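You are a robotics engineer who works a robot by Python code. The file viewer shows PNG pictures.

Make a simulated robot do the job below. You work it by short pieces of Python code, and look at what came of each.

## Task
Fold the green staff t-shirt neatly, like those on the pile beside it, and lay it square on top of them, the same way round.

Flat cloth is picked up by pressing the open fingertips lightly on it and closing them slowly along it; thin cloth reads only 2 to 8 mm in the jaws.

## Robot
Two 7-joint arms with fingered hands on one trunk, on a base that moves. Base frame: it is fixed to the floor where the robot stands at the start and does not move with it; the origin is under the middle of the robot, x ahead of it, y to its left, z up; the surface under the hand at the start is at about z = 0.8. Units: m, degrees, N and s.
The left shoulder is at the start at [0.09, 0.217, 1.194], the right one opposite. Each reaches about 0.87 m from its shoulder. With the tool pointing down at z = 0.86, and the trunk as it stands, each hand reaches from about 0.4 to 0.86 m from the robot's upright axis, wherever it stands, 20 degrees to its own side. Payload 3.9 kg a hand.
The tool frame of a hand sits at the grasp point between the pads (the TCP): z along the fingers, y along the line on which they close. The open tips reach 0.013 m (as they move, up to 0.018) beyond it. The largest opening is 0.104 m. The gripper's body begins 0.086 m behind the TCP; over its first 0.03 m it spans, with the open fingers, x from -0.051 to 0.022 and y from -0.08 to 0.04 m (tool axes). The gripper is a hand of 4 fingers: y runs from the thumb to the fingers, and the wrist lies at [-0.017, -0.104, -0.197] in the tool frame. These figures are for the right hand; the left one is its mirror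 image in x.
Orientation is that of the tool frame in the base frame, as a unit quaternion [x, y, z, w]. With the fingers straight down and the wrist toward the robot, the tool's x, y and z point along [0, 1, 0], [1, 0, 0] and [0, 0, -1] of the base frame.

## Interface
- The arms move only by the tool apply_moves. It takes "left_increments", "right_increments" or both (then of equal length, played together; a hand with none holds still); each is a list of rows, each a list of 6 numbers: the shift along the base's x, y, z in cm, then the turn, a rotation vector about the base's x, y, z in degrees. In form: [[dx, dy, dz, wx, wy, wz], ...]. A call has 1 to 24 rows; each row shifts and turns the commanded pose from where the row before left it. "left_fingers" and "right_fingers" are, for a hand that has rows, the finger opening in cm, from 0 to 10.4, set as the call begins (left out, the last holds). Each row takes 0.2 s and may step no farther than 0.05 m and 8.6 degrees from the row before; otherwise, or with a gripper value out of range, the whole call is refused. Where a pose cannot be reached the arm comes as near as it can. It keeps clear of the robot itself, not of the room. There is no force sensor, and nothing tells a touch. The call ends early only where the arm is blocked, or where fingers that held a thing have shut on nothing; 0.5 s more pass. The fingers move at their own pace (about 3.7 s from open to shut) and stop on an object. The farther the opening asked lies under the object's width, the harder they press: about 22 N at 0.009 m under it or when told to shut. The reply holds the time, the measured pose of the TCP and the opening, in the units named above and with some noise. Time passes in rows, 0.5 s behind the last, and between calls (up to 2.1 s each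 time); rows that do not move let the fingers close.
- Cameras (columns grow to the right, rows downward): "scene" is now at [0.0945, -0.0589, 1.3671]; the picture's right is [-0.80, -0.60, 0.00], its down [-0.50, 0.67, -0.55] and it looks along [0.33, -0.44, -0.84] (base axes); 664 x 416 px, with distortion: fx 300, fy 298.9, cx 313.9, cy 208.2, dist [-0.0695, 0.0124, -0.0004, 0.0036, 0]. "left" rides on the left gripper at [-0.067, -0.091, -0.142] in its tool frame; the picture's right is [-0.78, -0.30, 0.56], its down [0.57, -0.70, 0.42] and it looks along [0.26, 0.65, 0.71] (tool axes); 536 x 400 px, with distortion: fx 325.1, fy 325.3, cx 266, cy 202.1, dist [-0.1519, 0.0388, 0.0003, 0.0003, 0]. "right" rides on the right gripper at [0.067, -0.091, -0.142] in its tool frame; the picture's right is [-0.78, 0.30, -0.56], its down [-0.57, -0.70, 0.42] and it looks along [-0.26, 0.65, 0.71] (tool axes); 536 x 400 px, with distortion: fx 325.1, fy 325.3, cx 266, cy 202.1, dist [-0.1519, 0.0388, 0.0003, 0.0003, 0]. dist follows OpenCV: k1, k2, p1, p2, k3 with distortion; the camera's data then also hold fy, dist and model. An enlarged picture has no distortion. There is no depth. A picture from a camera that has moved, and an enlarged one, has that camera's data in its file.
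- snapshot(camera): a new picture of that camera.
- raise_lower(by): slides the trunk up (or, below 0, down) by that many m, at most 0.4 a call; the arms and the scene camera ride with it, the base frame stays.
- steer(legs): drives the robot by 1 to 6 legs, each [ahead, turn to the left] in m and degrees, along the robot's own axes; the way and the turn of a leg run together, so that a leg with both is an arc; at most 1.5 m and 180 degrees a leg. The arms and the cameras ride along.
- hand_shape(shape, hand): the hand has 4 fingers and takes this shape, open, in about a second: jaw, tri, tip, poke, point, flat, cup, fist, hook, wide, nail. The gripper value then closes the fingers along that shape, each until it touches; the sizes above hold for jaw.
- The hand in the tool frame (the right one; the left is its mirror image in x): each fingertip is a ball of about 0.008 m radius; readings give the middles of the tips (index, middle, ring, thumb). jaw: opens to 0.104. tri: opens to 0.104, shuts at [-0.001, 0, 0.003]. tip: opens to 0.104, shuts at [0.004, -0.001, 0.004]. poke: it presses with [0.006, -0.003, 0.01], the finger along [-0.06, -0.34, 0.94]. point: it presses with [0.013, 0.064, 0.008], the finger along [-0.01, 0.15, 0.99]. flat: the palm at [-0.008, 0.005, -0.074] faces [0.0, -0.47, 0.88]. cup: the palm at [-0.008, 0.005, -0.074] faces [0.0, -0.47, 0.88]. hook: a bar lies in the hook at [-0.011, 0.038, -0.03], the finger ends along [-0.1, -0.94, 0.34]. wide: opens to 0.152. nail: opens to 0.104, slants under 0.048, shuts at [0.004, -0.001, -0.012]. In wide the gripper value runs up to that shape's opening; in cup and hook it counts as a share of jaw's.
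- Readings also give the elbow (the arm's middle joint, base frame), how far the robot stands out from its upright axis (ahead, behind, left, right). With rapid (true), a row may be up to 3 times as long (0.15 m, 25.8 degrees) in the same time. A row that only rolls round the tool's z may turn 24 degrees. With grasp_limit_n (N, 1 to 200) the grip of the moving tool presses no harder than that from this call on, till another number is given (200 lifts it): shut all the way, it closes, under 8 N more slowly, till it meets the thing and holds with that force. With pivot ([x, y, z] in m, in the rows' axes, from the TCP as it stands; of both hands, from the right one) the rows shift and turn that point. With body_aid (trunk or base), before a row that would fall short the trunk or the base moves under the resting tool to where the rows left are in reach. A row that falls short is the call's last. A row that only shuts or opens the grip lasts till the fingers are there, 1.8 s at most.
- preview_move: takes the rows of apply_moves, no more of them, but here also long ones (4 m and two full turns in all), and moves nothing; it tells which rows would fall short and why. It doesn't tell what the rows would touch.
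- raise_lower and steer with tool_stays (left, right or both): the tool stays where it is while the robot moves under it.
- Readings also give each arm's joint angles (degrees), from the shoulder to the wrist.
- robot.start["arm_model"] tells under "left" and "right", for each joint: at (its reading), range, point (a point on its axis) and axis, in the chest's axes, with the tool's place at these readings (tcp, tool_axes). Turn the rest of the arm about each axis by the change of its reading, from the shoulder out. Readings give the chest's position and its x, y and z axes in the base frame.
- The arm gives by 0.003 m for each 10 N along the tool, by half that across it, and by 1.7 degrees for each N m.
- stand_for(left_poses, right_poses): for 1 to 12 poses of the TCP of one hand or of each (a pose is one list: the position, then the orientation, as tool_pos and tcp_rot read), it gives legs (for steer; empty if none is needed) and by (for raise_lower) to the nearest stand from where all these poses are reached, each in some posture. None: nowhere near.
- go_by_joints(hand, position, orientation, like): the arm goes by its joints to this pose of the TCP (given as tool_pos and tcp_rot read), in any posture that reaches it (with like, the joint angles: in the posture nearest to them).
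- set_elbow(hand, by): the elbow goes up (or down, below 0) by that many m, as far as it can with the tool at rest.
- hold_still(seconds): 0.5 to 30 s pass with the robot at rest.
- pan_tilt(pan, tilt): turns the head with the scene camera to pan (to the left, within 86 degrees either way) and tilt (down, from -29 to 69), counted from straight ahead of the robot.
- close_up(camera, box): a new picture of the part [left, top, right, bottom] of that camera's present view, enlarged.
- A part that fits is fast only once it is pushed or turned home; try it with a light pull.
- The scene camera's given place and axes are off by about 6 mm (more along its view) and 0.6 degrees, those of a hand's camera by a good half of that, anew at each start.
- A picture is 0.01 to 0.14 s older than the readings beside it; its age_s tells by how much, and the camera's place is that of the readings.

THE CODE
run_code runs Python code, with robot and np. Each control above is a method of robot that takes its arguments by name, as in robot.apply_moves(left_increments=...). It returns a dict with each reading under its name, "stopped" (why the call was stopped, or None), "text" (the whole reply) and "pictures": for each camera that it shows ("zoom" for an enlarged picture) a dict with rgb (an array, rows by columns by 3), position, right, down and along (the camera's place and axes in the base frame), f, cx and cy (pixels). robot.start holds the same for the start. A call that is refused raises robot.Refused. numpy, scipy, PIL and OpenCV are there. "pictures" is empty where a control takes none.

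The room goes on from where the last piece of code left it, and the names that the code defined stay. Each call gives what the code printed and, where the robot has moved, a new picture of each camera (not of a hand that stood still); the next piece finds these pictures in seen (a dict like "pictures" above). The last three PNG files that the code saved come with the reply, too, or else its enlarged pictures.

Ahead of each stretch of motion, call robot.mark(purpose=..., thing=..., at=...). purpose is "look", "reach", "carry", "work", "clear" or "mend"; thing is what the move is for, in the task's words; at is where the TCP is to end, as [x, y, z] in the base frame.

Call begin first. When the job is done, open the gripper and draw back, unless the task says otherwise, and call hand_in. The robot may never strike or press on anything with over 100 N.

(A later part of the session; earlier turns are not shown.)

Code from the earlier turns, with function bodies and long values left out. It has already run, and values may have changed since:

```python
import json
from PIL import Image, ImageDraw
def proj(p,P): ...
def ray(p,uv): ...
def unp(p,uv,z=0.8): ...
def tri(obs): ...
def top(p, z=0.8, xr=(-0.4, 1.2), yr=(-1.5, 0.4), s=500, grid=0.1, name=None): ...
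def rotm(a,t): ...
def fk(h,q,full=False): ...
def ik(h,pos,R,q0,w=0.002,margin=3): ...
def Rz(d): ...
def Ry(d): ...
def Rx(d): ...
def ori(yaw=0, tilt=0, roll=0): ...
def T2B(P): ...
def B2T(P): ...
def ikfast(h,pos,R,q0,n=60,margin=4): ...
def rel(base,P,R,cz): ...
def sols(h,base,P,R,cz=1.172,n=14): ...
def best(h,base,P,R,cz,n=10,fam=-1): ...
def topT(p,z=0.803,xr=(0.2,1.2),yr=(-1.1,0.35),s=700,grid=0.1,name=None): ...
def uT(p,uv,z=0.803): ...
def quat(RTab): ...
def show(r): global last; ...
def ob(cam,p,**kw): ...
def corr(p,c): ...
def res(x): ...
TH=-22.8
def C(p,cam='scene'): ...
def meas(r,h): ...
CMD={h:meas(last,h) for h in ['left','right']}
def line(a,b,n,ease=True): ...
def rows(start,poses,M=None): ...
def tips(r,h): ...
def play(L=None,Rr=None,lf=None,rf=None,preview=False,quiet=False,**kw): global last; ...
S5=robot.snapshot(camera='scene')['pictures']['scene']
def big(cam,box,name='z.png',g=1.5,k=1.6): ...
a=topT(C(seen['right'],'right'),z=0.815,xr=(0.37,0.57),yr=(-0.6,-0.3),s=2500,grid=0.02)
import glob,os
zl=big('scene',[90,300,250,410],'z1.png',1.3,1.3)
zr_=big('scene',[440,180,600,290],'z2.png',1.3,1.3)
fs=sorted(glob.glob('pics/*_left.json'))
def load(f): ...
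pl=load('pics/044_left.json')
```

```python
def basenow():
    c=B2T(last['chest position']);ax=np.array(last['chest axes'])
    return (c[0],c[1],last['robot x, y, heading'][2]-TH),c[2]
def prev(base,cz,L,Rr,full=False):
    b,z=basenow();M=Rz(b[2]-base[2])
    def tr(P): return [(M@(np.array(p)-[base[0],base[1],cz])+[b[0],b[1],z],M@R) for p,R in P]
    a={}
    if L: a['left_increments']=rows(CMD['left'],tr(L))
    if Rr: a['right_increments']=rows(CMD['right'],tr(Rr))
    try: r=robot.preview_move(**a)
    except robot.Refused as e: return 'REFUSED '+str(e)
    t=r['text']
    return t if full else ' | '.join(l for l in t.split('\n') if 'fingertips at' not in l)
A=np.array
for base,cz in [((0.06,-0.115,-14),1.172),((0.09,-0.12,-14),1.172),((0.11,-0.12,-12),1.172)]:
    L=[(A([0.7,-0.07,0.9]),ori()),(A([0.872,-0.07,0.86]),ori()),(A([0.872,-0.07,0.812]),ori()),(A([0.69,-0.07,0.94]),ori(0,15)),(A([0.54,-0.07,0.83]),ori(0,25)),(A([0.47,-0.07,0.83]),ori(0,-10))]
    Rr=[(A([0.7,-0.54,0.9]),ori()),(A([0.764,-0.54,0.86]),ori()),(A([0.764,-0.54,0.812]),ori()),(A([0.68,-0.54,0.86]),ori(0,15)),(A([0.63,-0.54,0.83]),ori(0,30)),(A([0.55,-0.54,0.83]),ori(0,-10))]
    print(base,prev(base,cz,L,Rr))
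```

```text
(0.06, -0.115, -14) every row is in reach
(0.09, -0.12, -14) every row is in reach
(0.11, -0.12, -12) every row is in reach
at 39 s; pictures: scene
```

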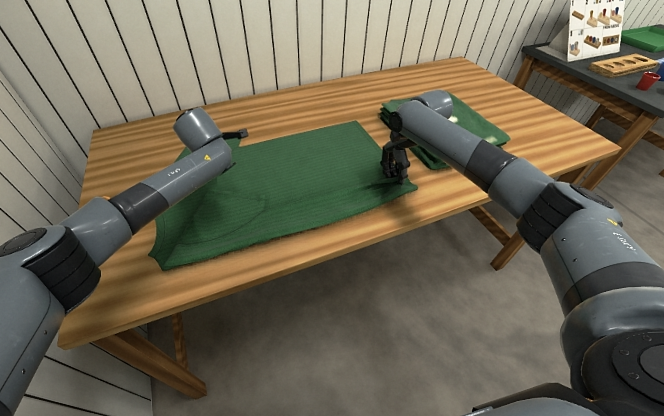

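```python
def colfold(yl=-90,yr=90,tl=20):
    L=[(A([0.62,-0.07,0.93]),ori(yl/2)),(A([0.66,0.085,0.88]),ori(yl)),(A([0.66,0.085,0.815]),ori(yl)),(A([0.66,-0.07,0.95]),ori(yl)),(A([0.66,-0.23,0.98]),ori(yl)),(A([0.66,-0.4,0.93]),ori(yl)),(A([0.66,-0.54,0.83]),ori(yl))]
    Rr=[(A([0.44,-0.35,0.93]),ori(yr/2)),(A([0.44,0.085,0.88]),ori(yr)),(A([0.44,0.085,0.815]),ori(yr)),(A([0.44,-0.07,0.95]),ori(yr)),(A([0.44,-0.23,0.98]),ori(yr)),(A([0.44,-0.4,0.93]),ori(yr)),(A([0.44,-0.54,0.83]),ori(yr))]
    return L,Rr
for base in [(0.08,-0.12,-14),(0.08,-0.12,-25),(0.06,-0.115,-20),(0.08,-0.2,-14),(0.08,-0.2,0)]:
    print(base,prev(base,1.172,*colfold()))
```

```text
(0.08, -0.12, -14) left hand would fall short: row 7 (row 7: the arm is stretched; short by 0.077 m and 0.0 degrees; no clear posture reaches the last pose from here; it does with the base 0.2 m ahead and 0.0 to the left; with body_aid the robot looks for a place from which the rows are in reach)
(0.08, -0.12, -25) left hand would fall short: row 7 (row 7: the arm is stretched; short by 0.015 m and 0.0 degrees; the last pose is in reach with the trunk moved by -0.05 m; with body_aid the robot looks for a place from which the rows are in reach)
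(0.06, -0.115, -20) left hand would fall short: row 7 (row 7: the arm is stretched; short by 0.069 m and 0.0 degrees; no clear posture reaches the last pose from here; it does with the base 0.1 m ahead and 0.0 to the left and the trunk moved by -0.15; with body_aid the robot looks for a place from which the rows are in reach)
(0.08, -0.2, -14) every row is in reach
(0.08, -0.2, 0) left hand would fall short: row 7 (row 7: the arm is stretched; short by 0.087 m and 0.0 degrees; no clear posture reaches the last pose from here; it does with the base 0.2 m ahead and 0.0 to the left; with body_aid the robot looks for a place from which the rows are in reach) | right hand would fall short: row 1, 2, 6 (row 1: joint 4, 6 at its end (1 is at the shoulder); short by 0.048 m and 5.0 degrees; another posture of the arm reaches the last pose; with body_aid the robot looks for a place from which the rows are in reach)
at 39 s; pictures: scene
```

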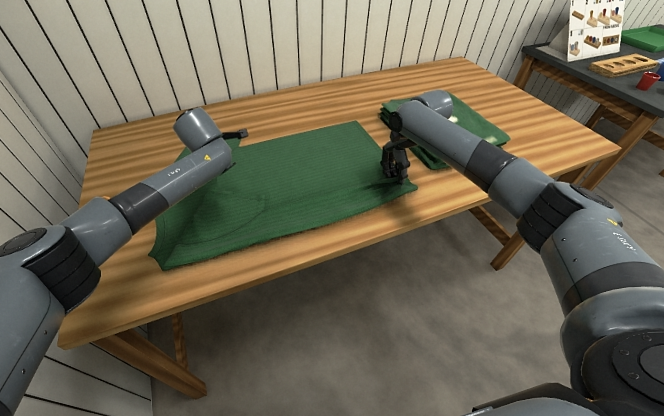

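```python
def pick(yr):
    L=[(A([0.66,-0.25,0.93]),ori(-45)),(A([0.66,-0.25,0.88]),ori(-90)),(A([0.66,-0.25,0.82]),ori(-90)),(A([0.66,-0.33,0.98]),ori(-90,15)),(A([0.66,-0.45,1.2]),ori(-90,30))]
    Rr=[(A([0.44,-0.45,0.93]),ori(yr/2)),(A([0.44,-0.25,0.88]),ori(yr)),(A([0.44,-0.25,0.82]),ori(yr)),(A([0.44,-0.33,0.98]),ori(yr,15)),(A([0.44,-0.45,1.2]),ori(yr,30))]
    return L,Rr
for base in [(0.09,-0.14,-28),(0.08,-0.14,-32),(0.1,-0.16,-25)]:
    print('col',base,prev(base,1.172,*colfold()))
for base in [(0.09,-0.14,-28),(0.09,-0.14,-45),(0.09,-0.14,-60),(0.03,-0.1,-50)]:
    for yr in [-60,-90]:
        print('pick',base,yr,prev(base,1.172,*pick(yr))[:330])
```

```text
col (0.09, -0.14, -28) right hand would fall short: row 3 (row 3: the arm would meet the robot's body; short by 0.018 m and 0.0 degrees; another posture of the arm reaches the last pose; with body_aid the robot looks for a place from which the rows are in reach)
col (0.08, -0.14, -32) right hand would fall short: row 2, 3 (row 2: the arm would meet the robot's body; short by 0.021 m and 2.0 degrees; another posture of the arm reaches the last pose; with body_aid the robot looks for a place from which the rows are in reach)
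col (0.1, -0.16, -25) right hand would fall short: row 3 (row 3: the arm would meet the robot's body; short by 0.019 m and 0.0 degrees; another posture of the arm reaches the last pose; with body_aid the robot looks for a place from which the rows are in reach)
pick (0.09, -0.14, -28) -60 right hand would fall short: row 5 (row 5: joint 1, 4 at its end (1 is at the shoulder); short by 0.136 m and 9.0 degrees; another posture of the arm reaches the last pose; with body_aid the robot looks for a place from which the rows are in reach)
pick (0.09, -0.14, -28) -90 right hand would fall short: row 2, 3, 4, 5 (row 2: joint 6, 7 at its end (1 is at the shoulder); short by 0.029 m and 6.0 degrees; another posture of the arm reaches the last pose; with body_aid the robot looks for a place from which the rows are in reach)
pick (0.09, -0.14, -45) -60 every row is in reach
pick (0.09, -0.14, -45) -90 every row is in reach
pick (0.09, -0.14, -60) -60 right hand would fall short: row 2, 3, 4, 5 (row 2: the arm would meet the robot's body; short by 0.042 m and 6.0 degrees; another posture of the arm reaches the last pose; with body_aid the robot looks for a place from which the rows are in reach)
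pick (0.09, -0.14, -60) -90 right hand would fall short: row 2, 3, 4, 5 (row 2: the arm would meet the robot's body; short by 0.027 m and 6.0 degrees; another posture of the arm reaches the last pose; with body_aid the robot looks for a place from which the rows are in reach)
pick (0.03, -0.1, -50) -60 every row is in reach
pick (0.03, -0.1, -50) -90 every row is in reach
at 39 s; pictures: scene
```

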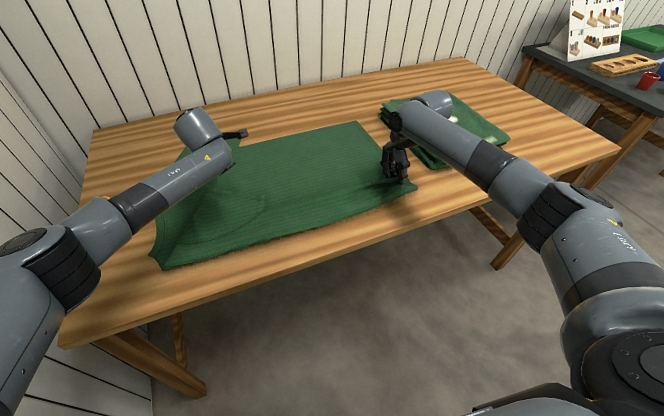

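```python
L=[(A([0.7,-0.07,0.9]),ori()),(A([0.872,-0.07,0.86]),ori()),(A([0.872,-0.07,0.812]),ori()),(A([0.69,-0.07,0.94]),ori(0,15)),(A([0.54,-0.07,0.83]),ori(0,25)),(A([0.47,-0.07,0.83]),ori(0,-10))]
Rr=[(A([0.7,-0.54,0.9]),ori()),(A([0.764,-0.54,0.86]),ori()),(A([0.764,-0.54,0.812]),ori()),(A([0.68,-0.54,0.86]),ori(0,15)),(A([0.63,-0.54,0.83]),ori(0,30)),(A([0.55,-0.54,0.83]),ori(0,-10))]
for base in [(0.08,-0.13,-18),(0.09,-0.133,-18)]:
    print(base,prev(base,1.172,L,Rr))
# where the hands would ride to
b,_=basenow();Bn=(0.085,-0.131,-18)
def ride(p,b,Bn): return Rz(Bn[2]-b[2])@(A(p)-[b[0],b[1],0])+[Bn[0],Bn[1],0]
print(b,ride(CMD['left'][0],b,Bn),ride(CMD['right'][0],b,Bn),ride([0.764,-0.54,0.9],Bn,b),ride([0.872,-0.07,0.87],Bn,b))
```

```text
(0.08, -0.13, -18) every row is in reach
(0.09, -0.133, -18) every row is in reach
(np.float64(-0.13787197591899447), np.float64(-0.058064518048393465), -8.899999999999999) [ 0.88338095 -0.28615873  0.87      ] [ 0.60663112 -0.69250284  0.8245    ] [ 0.59726865 -0.35452744  0.9       ] [0.62957505 0.12663812 0.87      ]
at 39 s; pictures: scene
```

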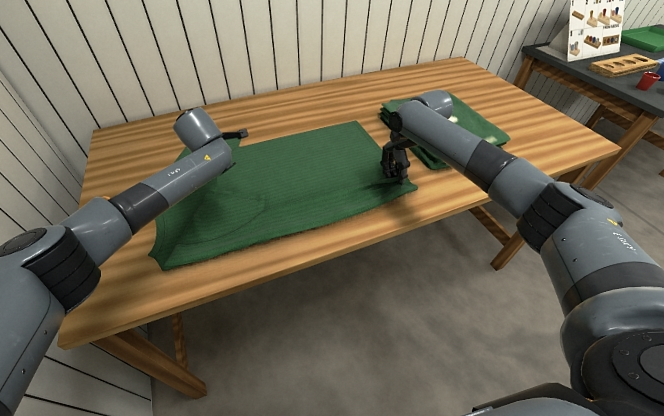

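```python
robot.mark(purpose='reach',thing='green staff t-shirt, far sleeve and far hem corner',at=T2B([0.755,-0.54,0.89]).tolist())
R1=(A([0.475,-0.525,0.86]),ori(0,-16))
Rr=line(CMD['right'],R1,2,False)+line(R1,(A([0.585,-0.36,0.90]),ori(9,0)),8)
L=line(CMD['left'],(A([0.625,0.10,0.89]),ori(9,0)),10)
r=play(L,Rr,5.0,4.0)
r=robot.steer(legs=[[0,-9.1],[0.235,0]]);show(r)
CMD={h:meas(r,h) for h in ['left','right']}
```

```text
t 41.1 stopped None
left [0.6242 0.1003 0.8907] yaw,tilt,roll [ 8.8  0.1 -0.1] w 0.0493 q [54.4, 52.4, -57.6, 81.2, 41.2, -64.4, 63.7] elb [0.22 0.29 1.1 ]
right [ 0.5853 -0.3604  0.9003] yaw,tilt,roll [ 9.3  0.1 -0.5] w 0.0386 q [57.4, 37.8, -46.3, 67.1, 54.0, -57.6, 16.0] elb [ 0.14 -0.44  1.08]
base [-0.142 -0.057] -8.9 chest [-0.138 -0.058  1.172] out [0.83, 0.24, 0.47, 0.42] head [-12.0, 48.0]
   left err mm [-0.8  0.3  0.7] w 0.0493 tips [[31.5, 4.2], [32.9, 4.1], [32.2, 0.2], [-33.9, 3.4]] low z [0.8786 0.8786 0.8825 0.8792]
   right err mm [ 0.3 -0.4  0.3] w 0.0386 tips [[26.3, 4.7], [27.5, 4.1], [27.8, 0.5], [-29.0, 3.2]] low z [0.8875 0.8883 0.8921 0.8891]
t 44.0 stopped None
left [ 0.8641 -0.0973  0.8895] yaw,tilt,roll [-0.5  0.1 -0.1] w 0.0493 q [54.4, 52.2, -57.6, 81.1, 41.2, -64.4, 63.6] elb [0.5  0.15 1.1 ]
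right [ 0.7524 -0.5452  0.8996] yaw,tilt,roll [ 0.1  0.1 -0.3] w 0.0387 q [57.3, 37.7, -46.2, 67.2, 53.9, -57.7, 16.1] elb [ 0.3  -0.56  1.08]
base [ 0.082 -0.131] -18.2 chest [ 0.086 -0.132  1.172] out [0.83, 0.24, 0.47, 0.42] head [-12.0, 48.0]
at 44 s; pictures: scene, right, left
```

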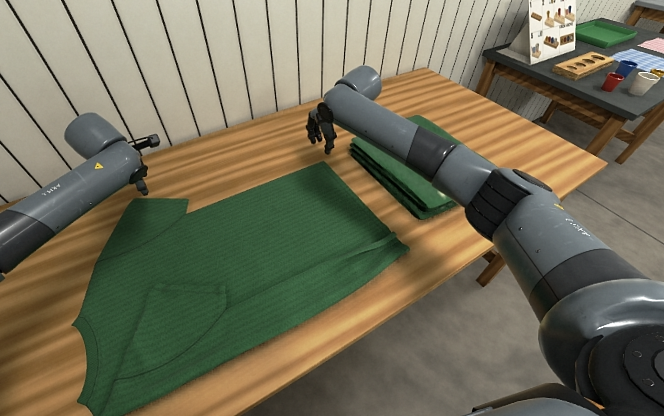

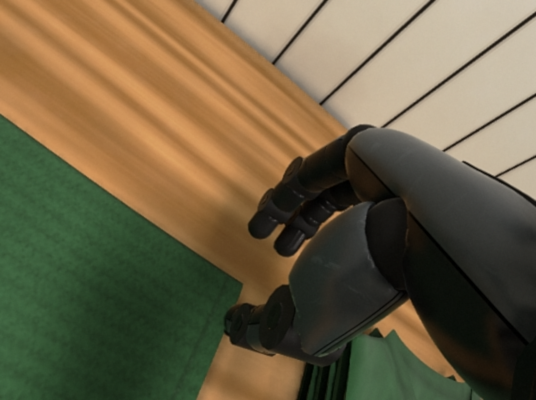

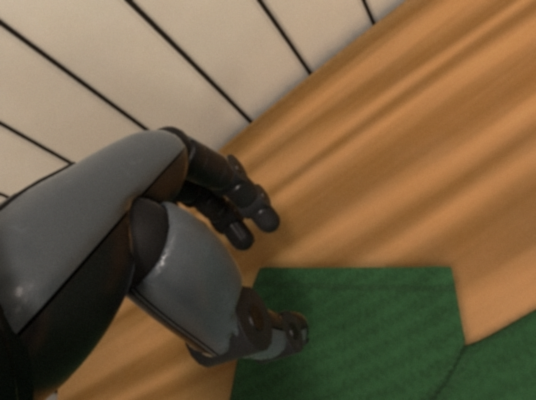

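```python
S8=dict(seen)
print('hemF',uT(C(S8['right'],'right'),[(242,284),(0,115),(197,399)]).tolist())
print('slv',uT(C(S8['left'],'left'),[(260,268),(451,266),(465,346)]).tolist())
print('scene',uT(C(S8['scene']),[(324,161),(133,198),(188,199),(73,324),(78,398)]).tolist())
topT(C(S8['scene']),xr=(0.25,1.0),s=800,yr=(-1.0,0.25),grid=0.05,name='top.png');
big('scene',[300,205,430,286],'z1.png',1.3,1.4);
```

```text
hemF [[0.786, -0.575, 0.803], [0.79, -0.346, 0.803], [0.691, -0.575, 0.803]]
slv [[0.928, -0.049, 0.803], [0.843, -0.181, 0.803], [0.797, -0.16, 0.803]]
scene [[0.785, -0.572, 0.803], [0.93, -0.047, 0.803], [0.845, -0.179, 0.803], [0.628, 0.123, 0.803], [0.479, 0.125, 0.803]]
at 44 s; pictures: top.png, z1.png
```

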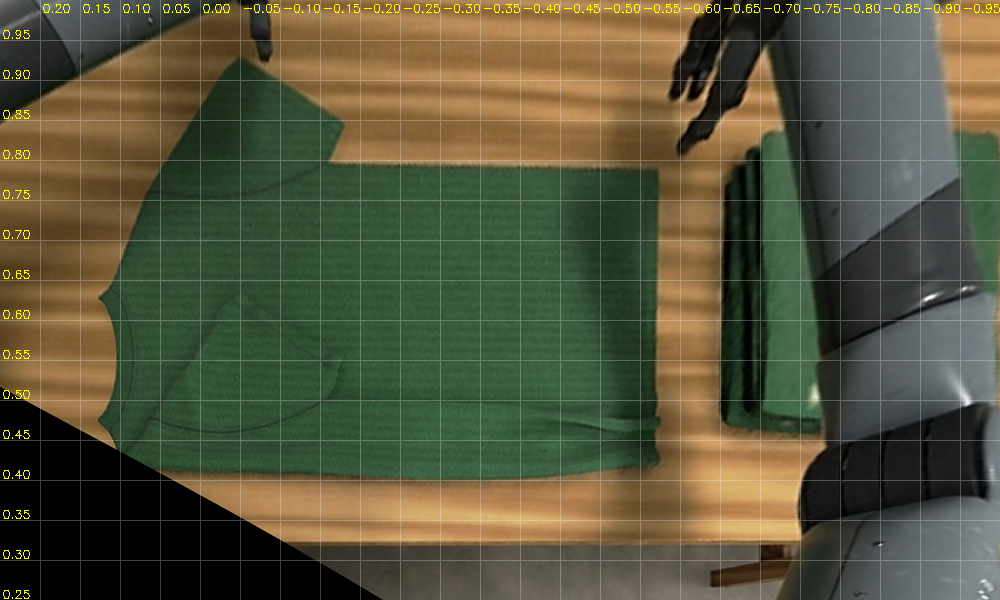

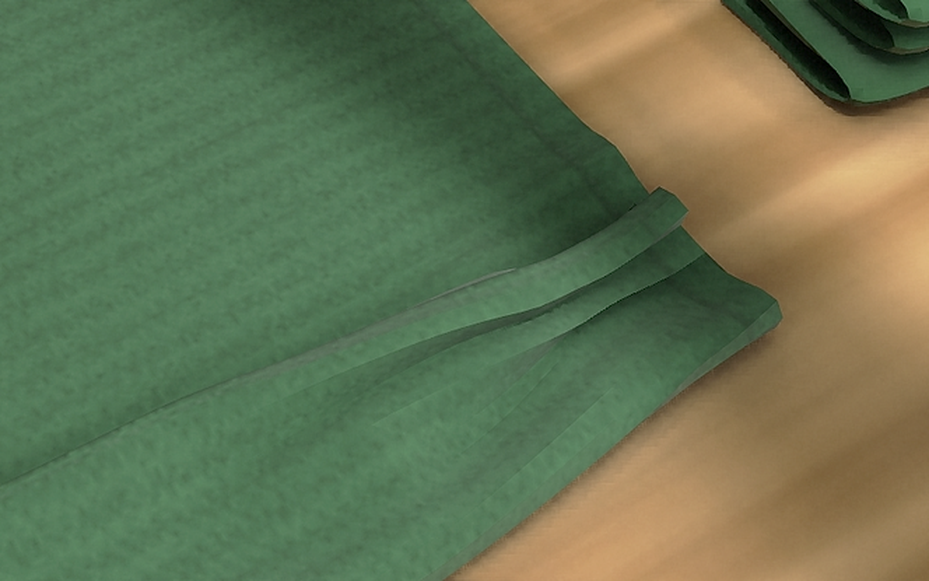

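```python
gL=A([0.871,-0.07,0.813]);gR=A([0.757,-0.548,0.813])
def descend(h,g,R,n=6,zs=0.02):
    mid=(g+[0,0,zs],R);return line(CMD[h],mid,n-2)+line(mid,(g,R),2)
r=play(descend('left',gL,ori(0,1),7),descend('right',gR,ori(0,1),7))
```

```text
t 45.8 stopped None
left [ 0.8698 -0.0706  0.8141] yaw,tilt,roll [ 0.1  1.  -0.2] w 0.0493 q [48.5, 49.3, -59.2, 73.8, 35.5, -54.8, 64.8] elb [0.48 0.15 1.06]
right [ 0.7565 -0.5478  0.8148] yaw,tilt,roll [ 0.2  0.7 -0.3] w 0.0389 q [54.5, 31.1, -48.5, 55.4, 52.4, -47.1, 11.8] elb [ 0.3  -0.53  1.05]
base [ 0.082 -0.131] -18.2 chest [ 0.085 -0.132  1.172] out [0.84, 0.24, 0.47, 0.39] head [-12.0, 48.0]
   left err mm [-1.2 -0.6  1.1] w 0.0493 tips [[31.5, 4.2], [32.9, 4.1], [32.2, 0.2], [-33.9, 3.4]] low z [0.8025 0.8025 0.8063 0.8021]
   right err mm [-0.5  0.2  1.8] w 0.0389 tips [[26.3, 4.7], [27.5, 4.1], [27.8, 0.5], [-29.0, 3.2]] low z [0.8024 0.8031 0.8068 0.8032]
at 46 s; pictures: scene, right, left
```

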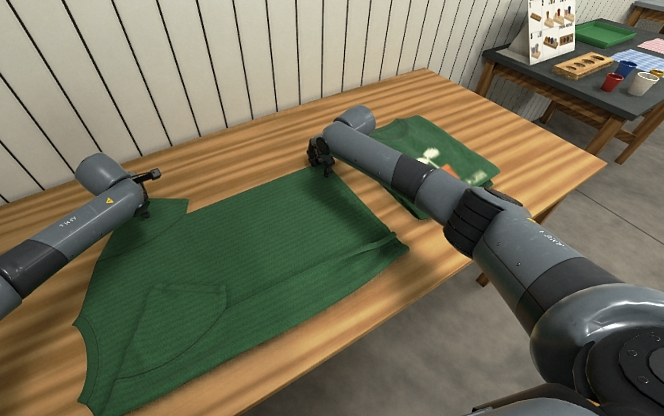

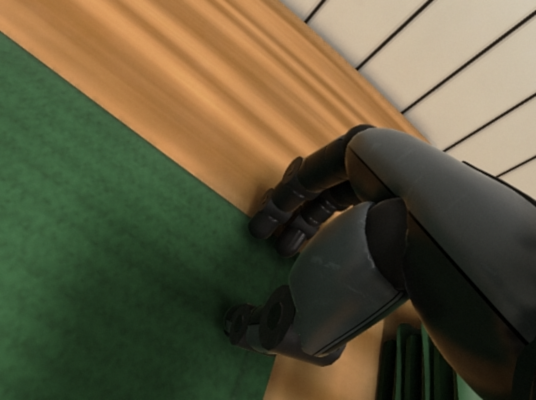

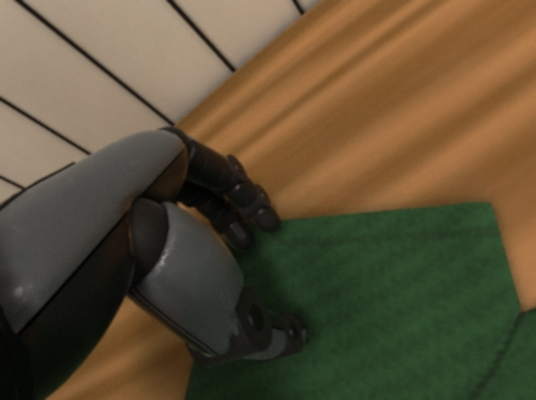

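```python
robot.mark(purpose='work',thing='green staff t-shirt: pinch the far sleeve and hem corner',at=T2B([0.739,-0.548,0.8125]).tolist())
L=[(A([0.871-min(0.023,0.0028*(i+1)),-0.07,0.812]),ori(0,1)) for i in range(10)]
Rr=[(A([0.757-min(0.018,0.0028*(i+1)),-0.548,0.8125]),ori(0,1)) for i in range(10)]
r=play(L,Rr,0,0,grasp_limit_n=10)
big('right',[150,170,370,370],'z1.png',1.4,1.2);big('left',[150,170,370,370],'z2.png',1.4,1.2);
```

```text
t 48.3 stopped None
left [ 0.8469 -0.0697  0.8131] yaw,tilt,roll [ 0.1  1.  -0.2] w 0.0 q [45.4, 52.1, -58.3, 80.9, 33.1, -57.0, 68.0] elb [0.47 0.17 1.06]
right [ 0.7381 -0.5471  0.8155] yaw,tilt,roll [ 0.2  0.8 -0.3] w 0.0 q [50.5, 34.8, -47.6, 63.7, 49.9, -48.6, 15.1] elb [ 0.28 -0.55  1.04]
base [ 0.082 -0.131] -18.2 chest [ 0.085 -0.131  1.172] out [0.8, 0.24, 0.48, 0.41] head [-12.0, 48.0]
   left err mm [-1.1  0.3  1.1] w 0.0 tips [[3.1, 4.1], [1.2, 3.8], [0.2, 0.0], [-7.7, 4.0]] low z [0.8011 0.8013 0.805  0.801 ]
   right err mm [-0.9  0.9  3. ] w 0.0 tips [[3.4, 4.9], [2.7, 5.5], [1.8, -0.1], [-10.6, 3.5]] low z [0.8026 0.8021 0.8078 0.8039]
at 48 s; pictures: scene, right, left, z1.png, z2.png
```

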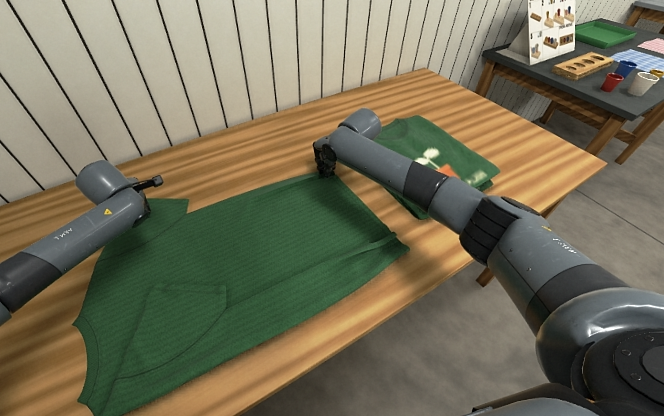

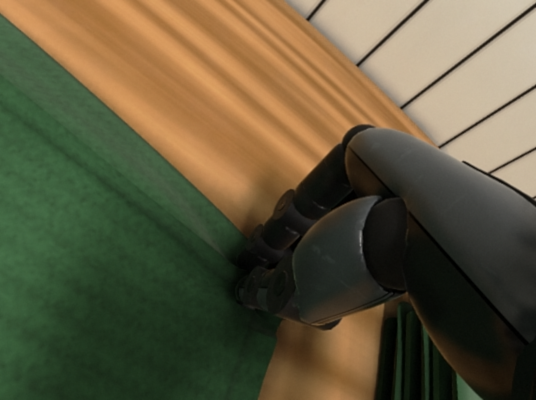

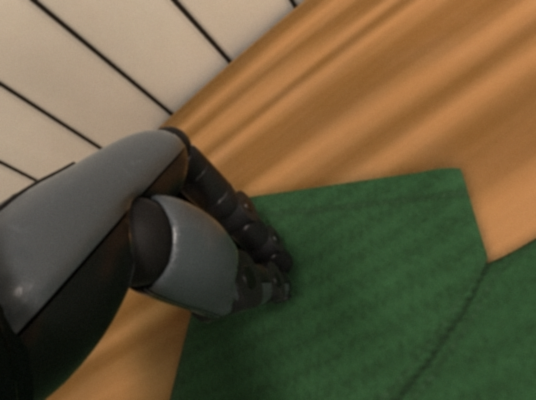

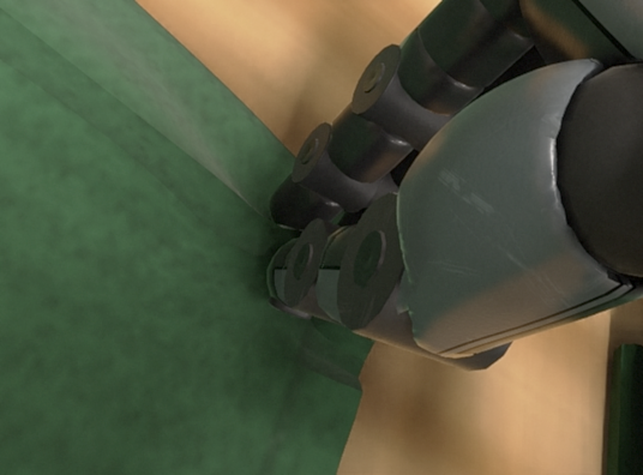

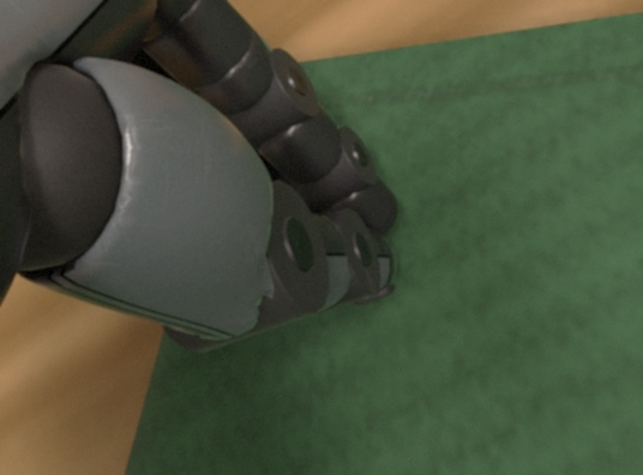

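```python
robot.mark(purpose='mend',thing='green staff t-shirt: pinch the far sleeve again',at=T2B([0.871,-0.07,0.809]).tolist())
L=[(A([0.848+0.023*min(1,(i+1)/8),-0.07,0.818]),ori(0,1)) for i in range(9)]+[(A([0.871,-0.07,0.813]),ori(0,1)),(A([0.871,-0.07,0.809]),ori(0,1))]
r=play(L,None,5.0)
```

```text
t 50.7 stopped None
left [ 0.8701 -0.0702  0.811 ] yaw,tilt,roll [ 0.1  1.  -0.2] w 0.0499 q [48.6, 49.2, -59.9, 73.5, 35.5, -54.2, 65.1] elb [0.48 0.15 1.07]
right [ 0.7381 -0.5471  0.8155] yaw,tilt,roll [ 0.2  0.8 -0.3] w 0.0 q [50.5, 34.7, -47.6, 63.6, 49.9, -48.6, 15.1] elb [ 0.28 -0.55  1.04]
base [ 0.082 -0.131] -18.2 chest [ 0.085 -0.131  1.173] out [0.8, 0.24, 0.47, 0.41] head [-12.0, 48.0]
   left err mm [-0.9 -0.2  2. ] w 0.0499 tips [[32.5, 3.9], [33.5, 3.7], [32.4, 0.1], [-33.8, 3.0]] low z [0.7997 0.7998 0.8033 0.7994]
at 51 s; pictures: scene, left
```

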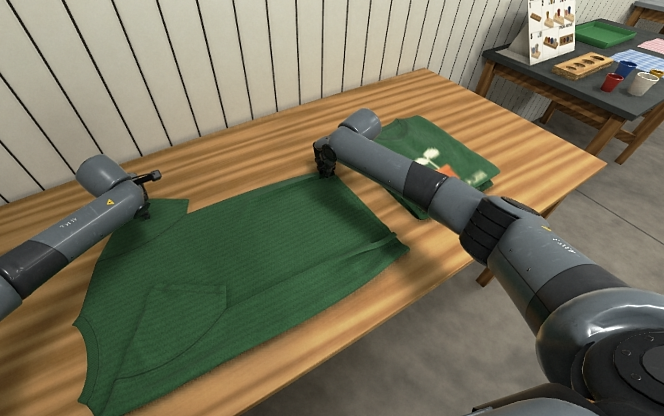

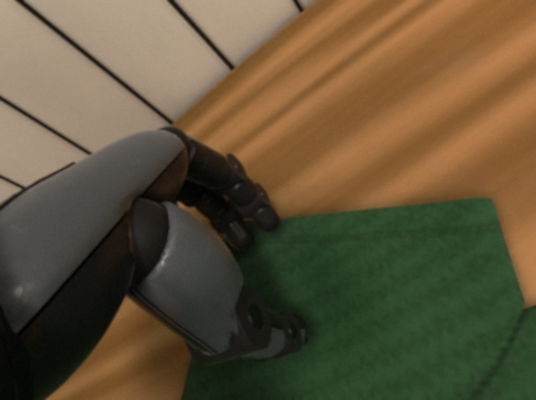

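```python
L=[(A([0.871-min(0.023,0.0028*(i+1)),-0.07,0.8075]),ori(0,1)) for i in range(10)]
r=play(L,None,0,grasp_limit_n=10)
```

```text
t 53.2 stopped None
left [ 0.848  -0.0694  0.8118] yaw,tilt,roll [ 0.1  1.3 -0.2] w 0.0 q [45.6, 52.0, -59.0, 80.4, 32.9, -56.3, 68.3] elb [0.47 0.17 1.06]
right [ 0.7376 -0.5473  0.8155] yaw,tilt,roll [ 0.2  0.9 -0.2] w 0.0 q [50.5, 34.7, -47.6, 63.6, 49.9, -48.5, 15.1] elb [ 0.28 -0.55  1.04]
base [ 0.082 -0.131] -18.2 chest [ 0.084 -0.132  1.173] out [0.8, 0.24, 0.48, 0.41] head [-12.0, 48.0]
   left err mm [-0.   0.6  4.3] w 0.0 tips [[5.3, 5.3], [2.7, 4.6], [1.3, -0.5], [-12.3, 4.3]] low z [0.7986 0.7992 0.8043 0.7992]
at 53 s; pictures: scene, left
```

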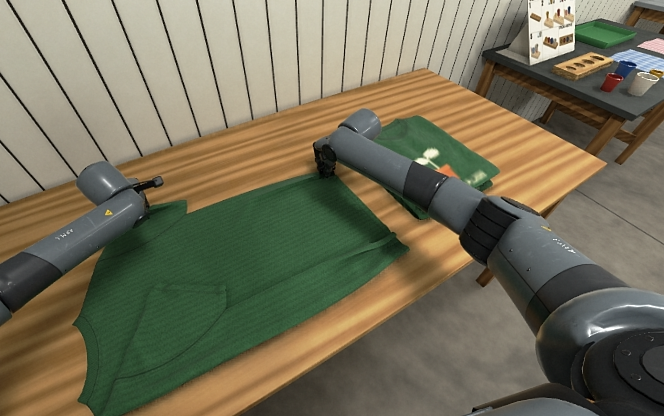

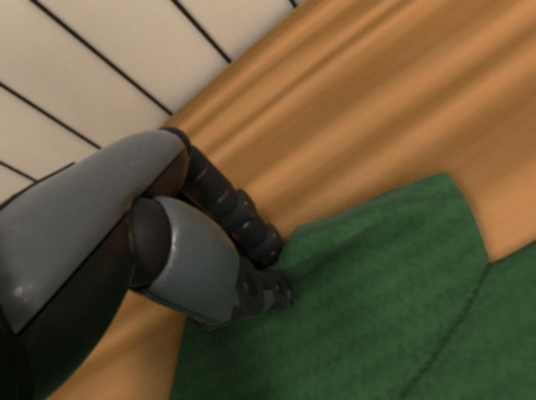

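```python
n=14
L=[];Rr=[]
for i in range(1,n+1):
    s=i/n;s=0.5*s+0.5*(3*s*s-2*s**3);a=np.pi*s
    L.append((A([0.848+(0.553-0.848)*(1-np.cos(a))/2,-0.07,0.812+0.03*s+0.105*np.sin(a)]),ori(0,1+24*s)))
    Rr.append((A([0.739+(0.627-0.739)*(1-np.cos(a))/2,-0.548,0.815+0.018*s+0.035*np.sin(a)]),ori(0,1+29*s)))
FL,FR=L,Rr
r=play(L,Rr,preview=True)
robot.mark(purpose='work',thing='green staff t-shirt: fold the far side in',at=T2B(L[-1][0]).tolist())
r=play(L[:5],Rr[:5])
```

```text
every row is in reach
left fingertips at the last pose, as now bent (base frame): [[0.485, -0.287, 0.84], [0.49, -0.269, 0.839], [0.494, -0.252, 0.843], [0.474, -0.275, 0.834]]
right fingertips at the last pose, as now bent (base frame): [[0.373, -0.744, 0.832], [0.366, -0.76, 0.831], [0.355, -0.775, 0.835], [0.358, -0.745, 0.825]]
t 55.6 stopped None
left [ 0.7769 -0.0698  0.9119] yaw,tilt,roll [0.  9.  0.1] w 0.0 q [40.0, 67.5, -53.2, 111.4, 26.3, -68.9, 79.7] elb [0.45 0.24 1.1 ]
right [ 0.7113 -0.548   0.851 ] yaw,tilt,roll [-0.  10.3 -0.1] w 0.0 q [40.2, 44.4, -43.4, 83.7, 40.9, -44.3, 24.9] elb [ 0.22 -0.58  1.03]
base [ 0.082 -0.131] -18.2 chest [ 0.086 -0.132  1.172] out [0.77, 0.24, 0.54, 0.46] head [-12.0, 48.0]
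   left err mm [-1.   0.2  0.8] w 0.0 tips [[4.9, 4.4], [2.7, 4.6], [1.3, -0.5], [-10.8, 4.5]] low z [0.9003 0.8998 0.9046 0.8978]
   right err mm [-1.   0.   0.4] w 0.0 tips [[3.4, 4.9], [2.7, 5.5], [1.8, -0.1], [-10.3, 3.7]] low z [0.8388 0.8381 0.8435 0.8375]
at 56 s; pictures: scene, right, left
```

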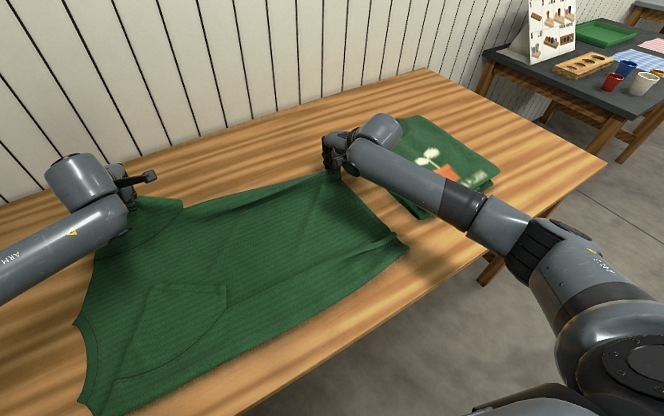

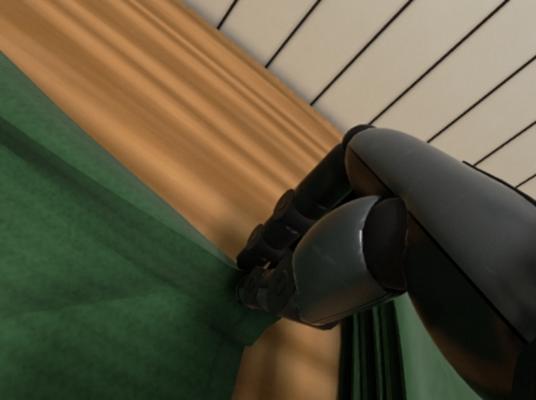

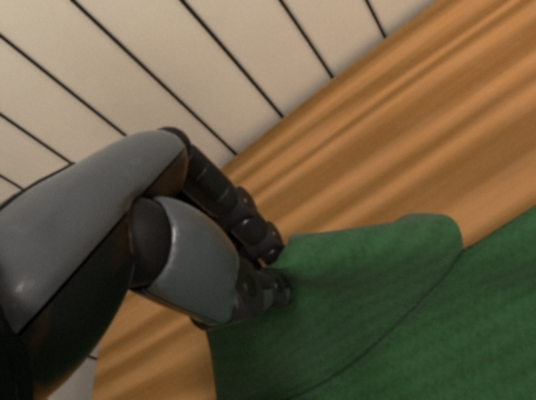

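```python
r=play(FL[5:],FR[5:])
S9=robot.snapshot(camera='scene')['pictures']['scene']
topT(C(S9),xr=(0.25,1.0),s=800,yr=(-1.0,0.25),grid=0.05,name='top.png');
```

```text
t 58.9 stopped None
left [ 0.5525 -0.0697  0.8431] yaw,tilt,roll [ 0.2 24.9 -0.4] w 0.0 q [5.5, 65.6, -64.0, 136.5, -32.9, -83.9, 102.5] elb [0.33 0.29 1.03]
right [ 0.6262 -0.5474  0.8341] yaw,tilt,roll [ 0.1 30.   0.1] w 0.0 q [9.1, 44.8, -28.9, 101.4, 12.1, -22.8, 34.4] elb [ 0.09 -0.57  0.96]
base [ 0.082 -0.131] -18.2 chest [ 0.085 -0.132  1.172] out [0.68, 0.24, 0.54, 0.49] head [-12.0, 48.0]
   left err mm [-0.5  0.3  1.1] w 0.0 tips [[4.9, 4.4], [2.7, 4.6], [1.3, -0.5], [-10.8, 4.5]] low z [0.8332 0.832  0.8359 0.8265]
   right err mm [-0.8  0.6  1.1] w 0.0 tips [[3.4, 4.9], [3.1, 5.9], [1.8, -0.1], [-10.3, 3.7]] low z [0.8236 0.8225 0.827  0.8177]
at 59 s; pictures: scene, right, left, top.png
```

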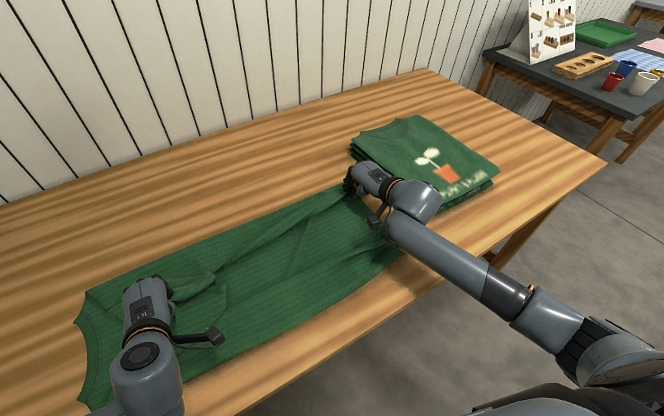

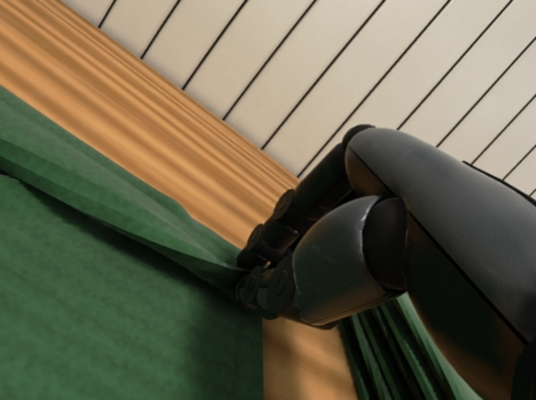

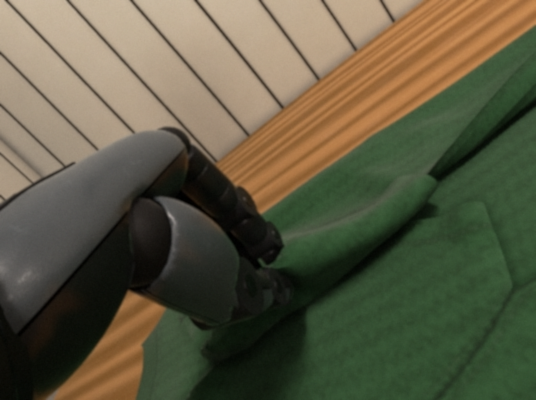

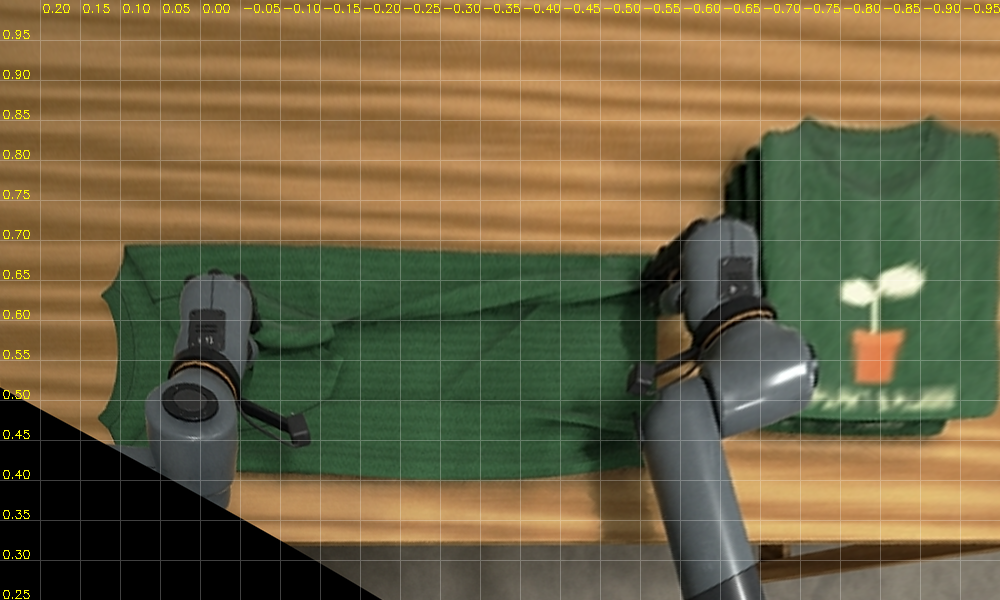

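```python
robot.mark(purpose='clear',thing='green staff t-shirt: let the far flap go',at=T2B([0.629,-0.548,0.829]).tolist())
r=play(line(CMD['left'],(A([0.55,-0.07,0.835]),ori(0,20)),5),line(CMD['right'],(A([0.629,-0.548,0.829]),ori(0,22)),5),3.0,3.0)
big('scene',[260,160,400,248],'z1.png',1.3,1.3);big('scene',[90,240,250,340],'z2.png',1.3,1.3);
```

```text
t 60.5 stopped None
left [ 0.5497 -0.0692  0.8359] yaw,tilt,roll [-0.  20.1  0.2] w 0.0288 q [6.6, 66.2, -63.5, 137.5, -26.4, -83.7, 101.0] elb [0.34 0.29 1.03]
right [ 0.6284 -0.5483  0.8299] yaw,tilt,roll [-0.2 22.1  0.2] w 0.0306 q [15.4, 49.6, -33.9, 101.6, 20.8, -30.9, 34.1] elb [ 0.11 -0.59  0.99]
base [ 0.082 -0.131] -18.2 chest [ 0.085 -0.132  1.173] out [0.7, 0.24, 0.54, 0.51] head [-12.0, 48.0]
   left err mm [-0.3  0.8  0.9] w 0.0288 tips [[23.2, 3.8], [23.2, 4.1], [22.4, 1.0], [-24.4, 2.6]] low z [0.8323 0.832  0.8348 0.8171]
   right err mm [-0.6 -0.3  0.9] w 0.0306 tips [[22.7, 3.5], [24.1, 4.2], [23.3, 0.0], [-24.2, 3.5]] low z [0.8272 0.827  0.8306 0.8096]
at 61 s; pictures: scene, right, left, z1.png, z2.png
```

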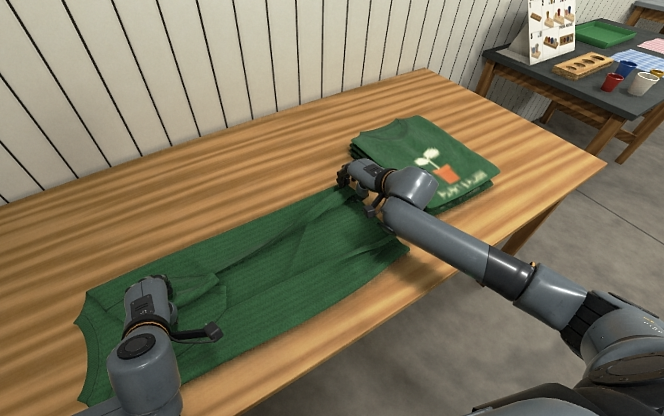

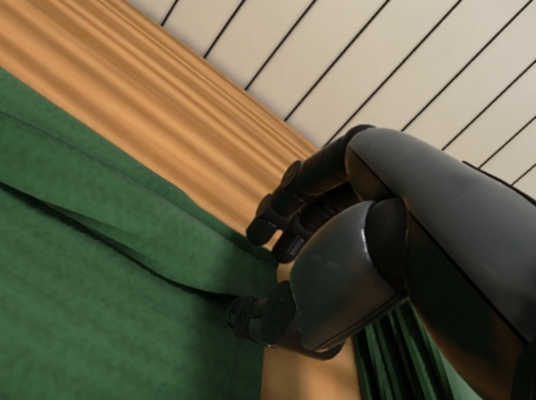

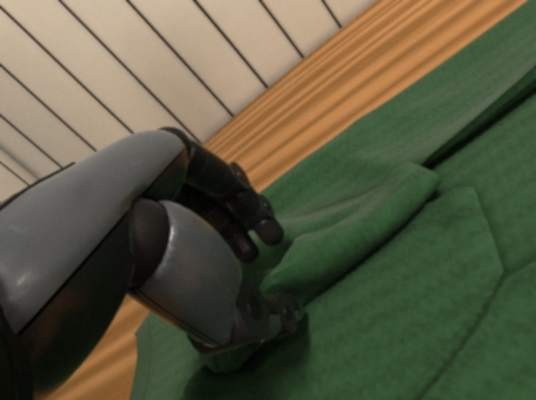

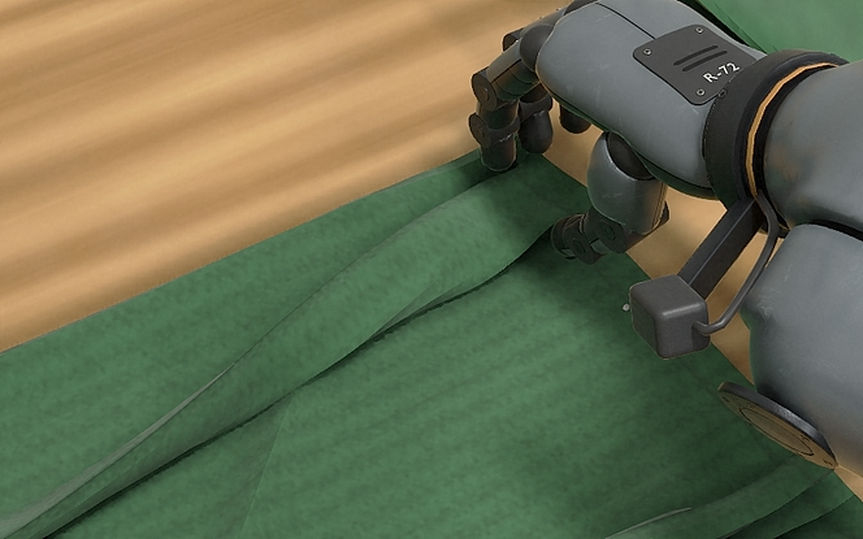

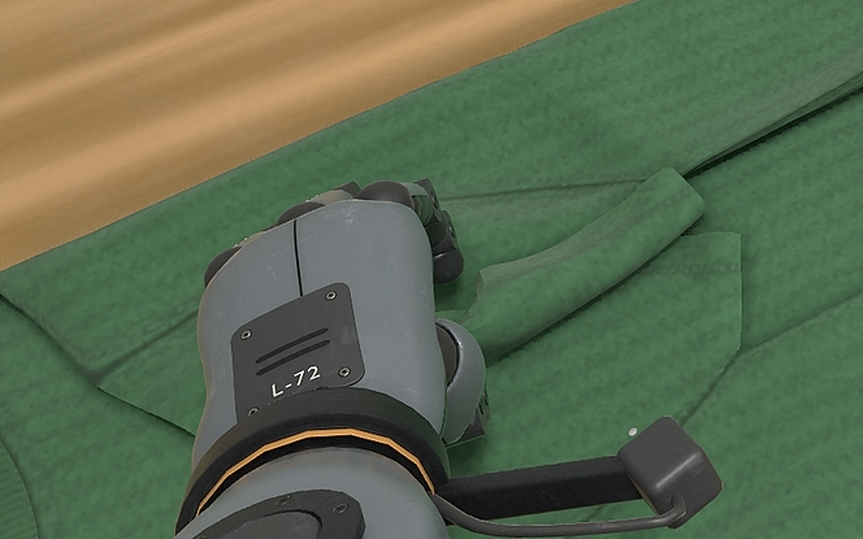

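```python
a=topT(C(seen['scene']),z=0.815,xr=(0.5,0.72),yr=(-0.62,0.12),s=1500,grid=0.02)
b=topT(C(seen['right'],'right'),z=0.815,xr=(0.5,0.72),yr=(-0.62,-0.25),s=1500,grid=0.02)
c=topT(C(seen['left'],'left'),z=0.82,xr=(0.5,0.72),yr=(-0.25,0.12),s=1500,grid=0.02)
bc=np.hstack([c,b]);w=min(a.shape[1],bc.shape[1])
Image.fromarray(np.clip(np.vstack([a[:,:w],bc[:,:w]])*1.5,0,255).astype(np.uint8)).save('top2.png')
print(tips(last,'left').round(3),tips(last,'right').round(3))
```

```text
[[ 0.573 -0.078  0.84 ]
 [ 0.573 -0.058  0.84 ]
 [ 0.571 -0.039  0.843]
 [ 0.528 -0.069  0.825]] [[ 0.651 -0.54   0.835]
 [ 0.652 -0.56   0.835]
 [ 0.65  -0.58   0.839]
 [ 0.607 -0.549  0.818]]
at 61 s; pictures: top2.png
```

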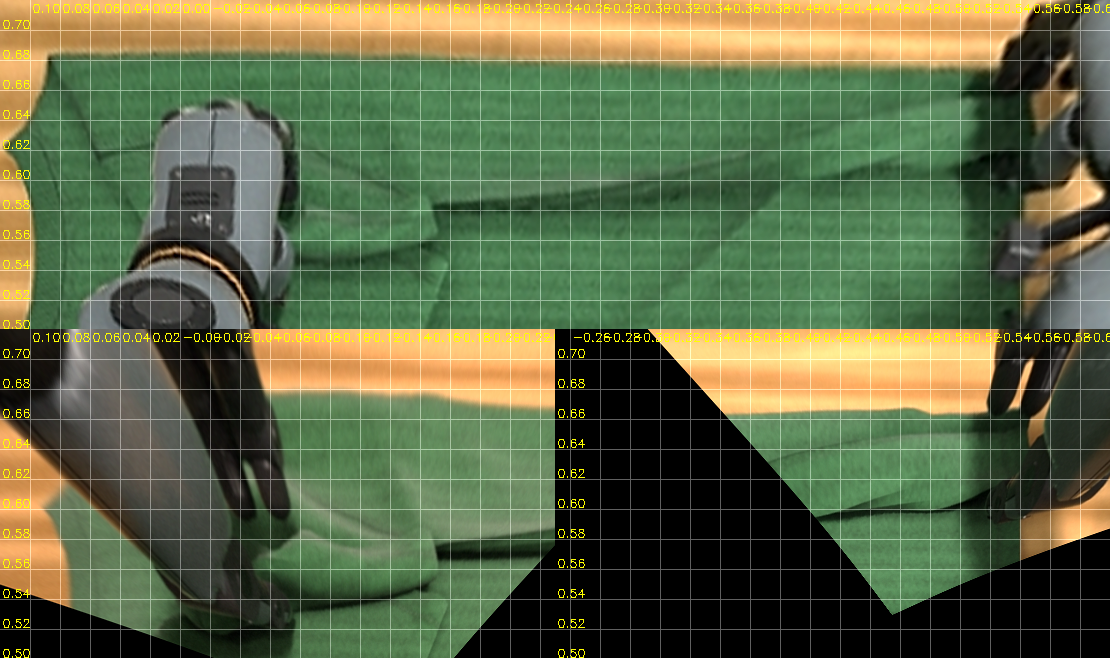

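```python
robot.mark(purpose='work',thing='green staff t-shirt: smooth the far flap out',at=T2B([0.54,-0.535,0.825]).tolist())
L=line(CMD['left'],(A([0.565,-0.075,0.835]),ori(0,5)),2,False);L+=line(L[-1],(A([0.566,-0.078,0.826]),ori(0,-8)),2,False)
Rr=line(CMD['right'],(A([0.64,-0.54,0.831]),ori(0,6)),2,False);Rr+=line(Rr[-1],(A([0.641,-0.535,0.8222]),ori(0,-8)),2,False)
L+=line(L[-1],(A([0.525,-0.082,0.826]),ori(0,-8)),4,False);Rr+=line(Rr[-1],(A([0.60,-0.535,0.8222]),ori(0,-8)),4,False)
r=play(L,Rr)
big('scene',[260,160,400,248],'z1.png',1.3,1.3);
```

```text
t 63.0 stopped None
left [ 0.5244 -0.0818  0.8267] yaw,tilt,roll [-0.  -7.8 -0.1] w 0.0286 q [13.0, 65.9, -52.7, 142.0, 16.2, -87.0, 90.5] elb [0.37 0.27 1.04]
right [ 0.5994 -0.535   0.8232] yaw,tilt,roll [-0.1 -8.  -0.2] w 0.0306 q [35.2, 54.6, -45.3, 99.9, 49.5, -61.7, 28.2] elb [ 0.18 -0.61  1.05]
base [ 0.082 -0.131] -18.2 chest [ 0.085 -0.132  1.173] out [0.68, 0.24, 0.54, 0.51] head [-12.0, 48.0]
   left err mm [-0.6  0.2  0.7] w 0.0286 tips [[23.2, 3.8], [23.2, 4.1], [22.4, 1.0], [-24.4, 2.6]] low z [0.8118 0.8115 0.8146 0.8194]
   right err mm [-0.6 -0.   1. ] w 0.0306 tips [[22.7, 3.5], [24.1, 4.2], [23.3, 0.0], [-24.2, 3.5]] low z [0.8085 0.8077 0.8121 0.8151]
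at 63 s; pictures: scene, right, left, z1.png
```

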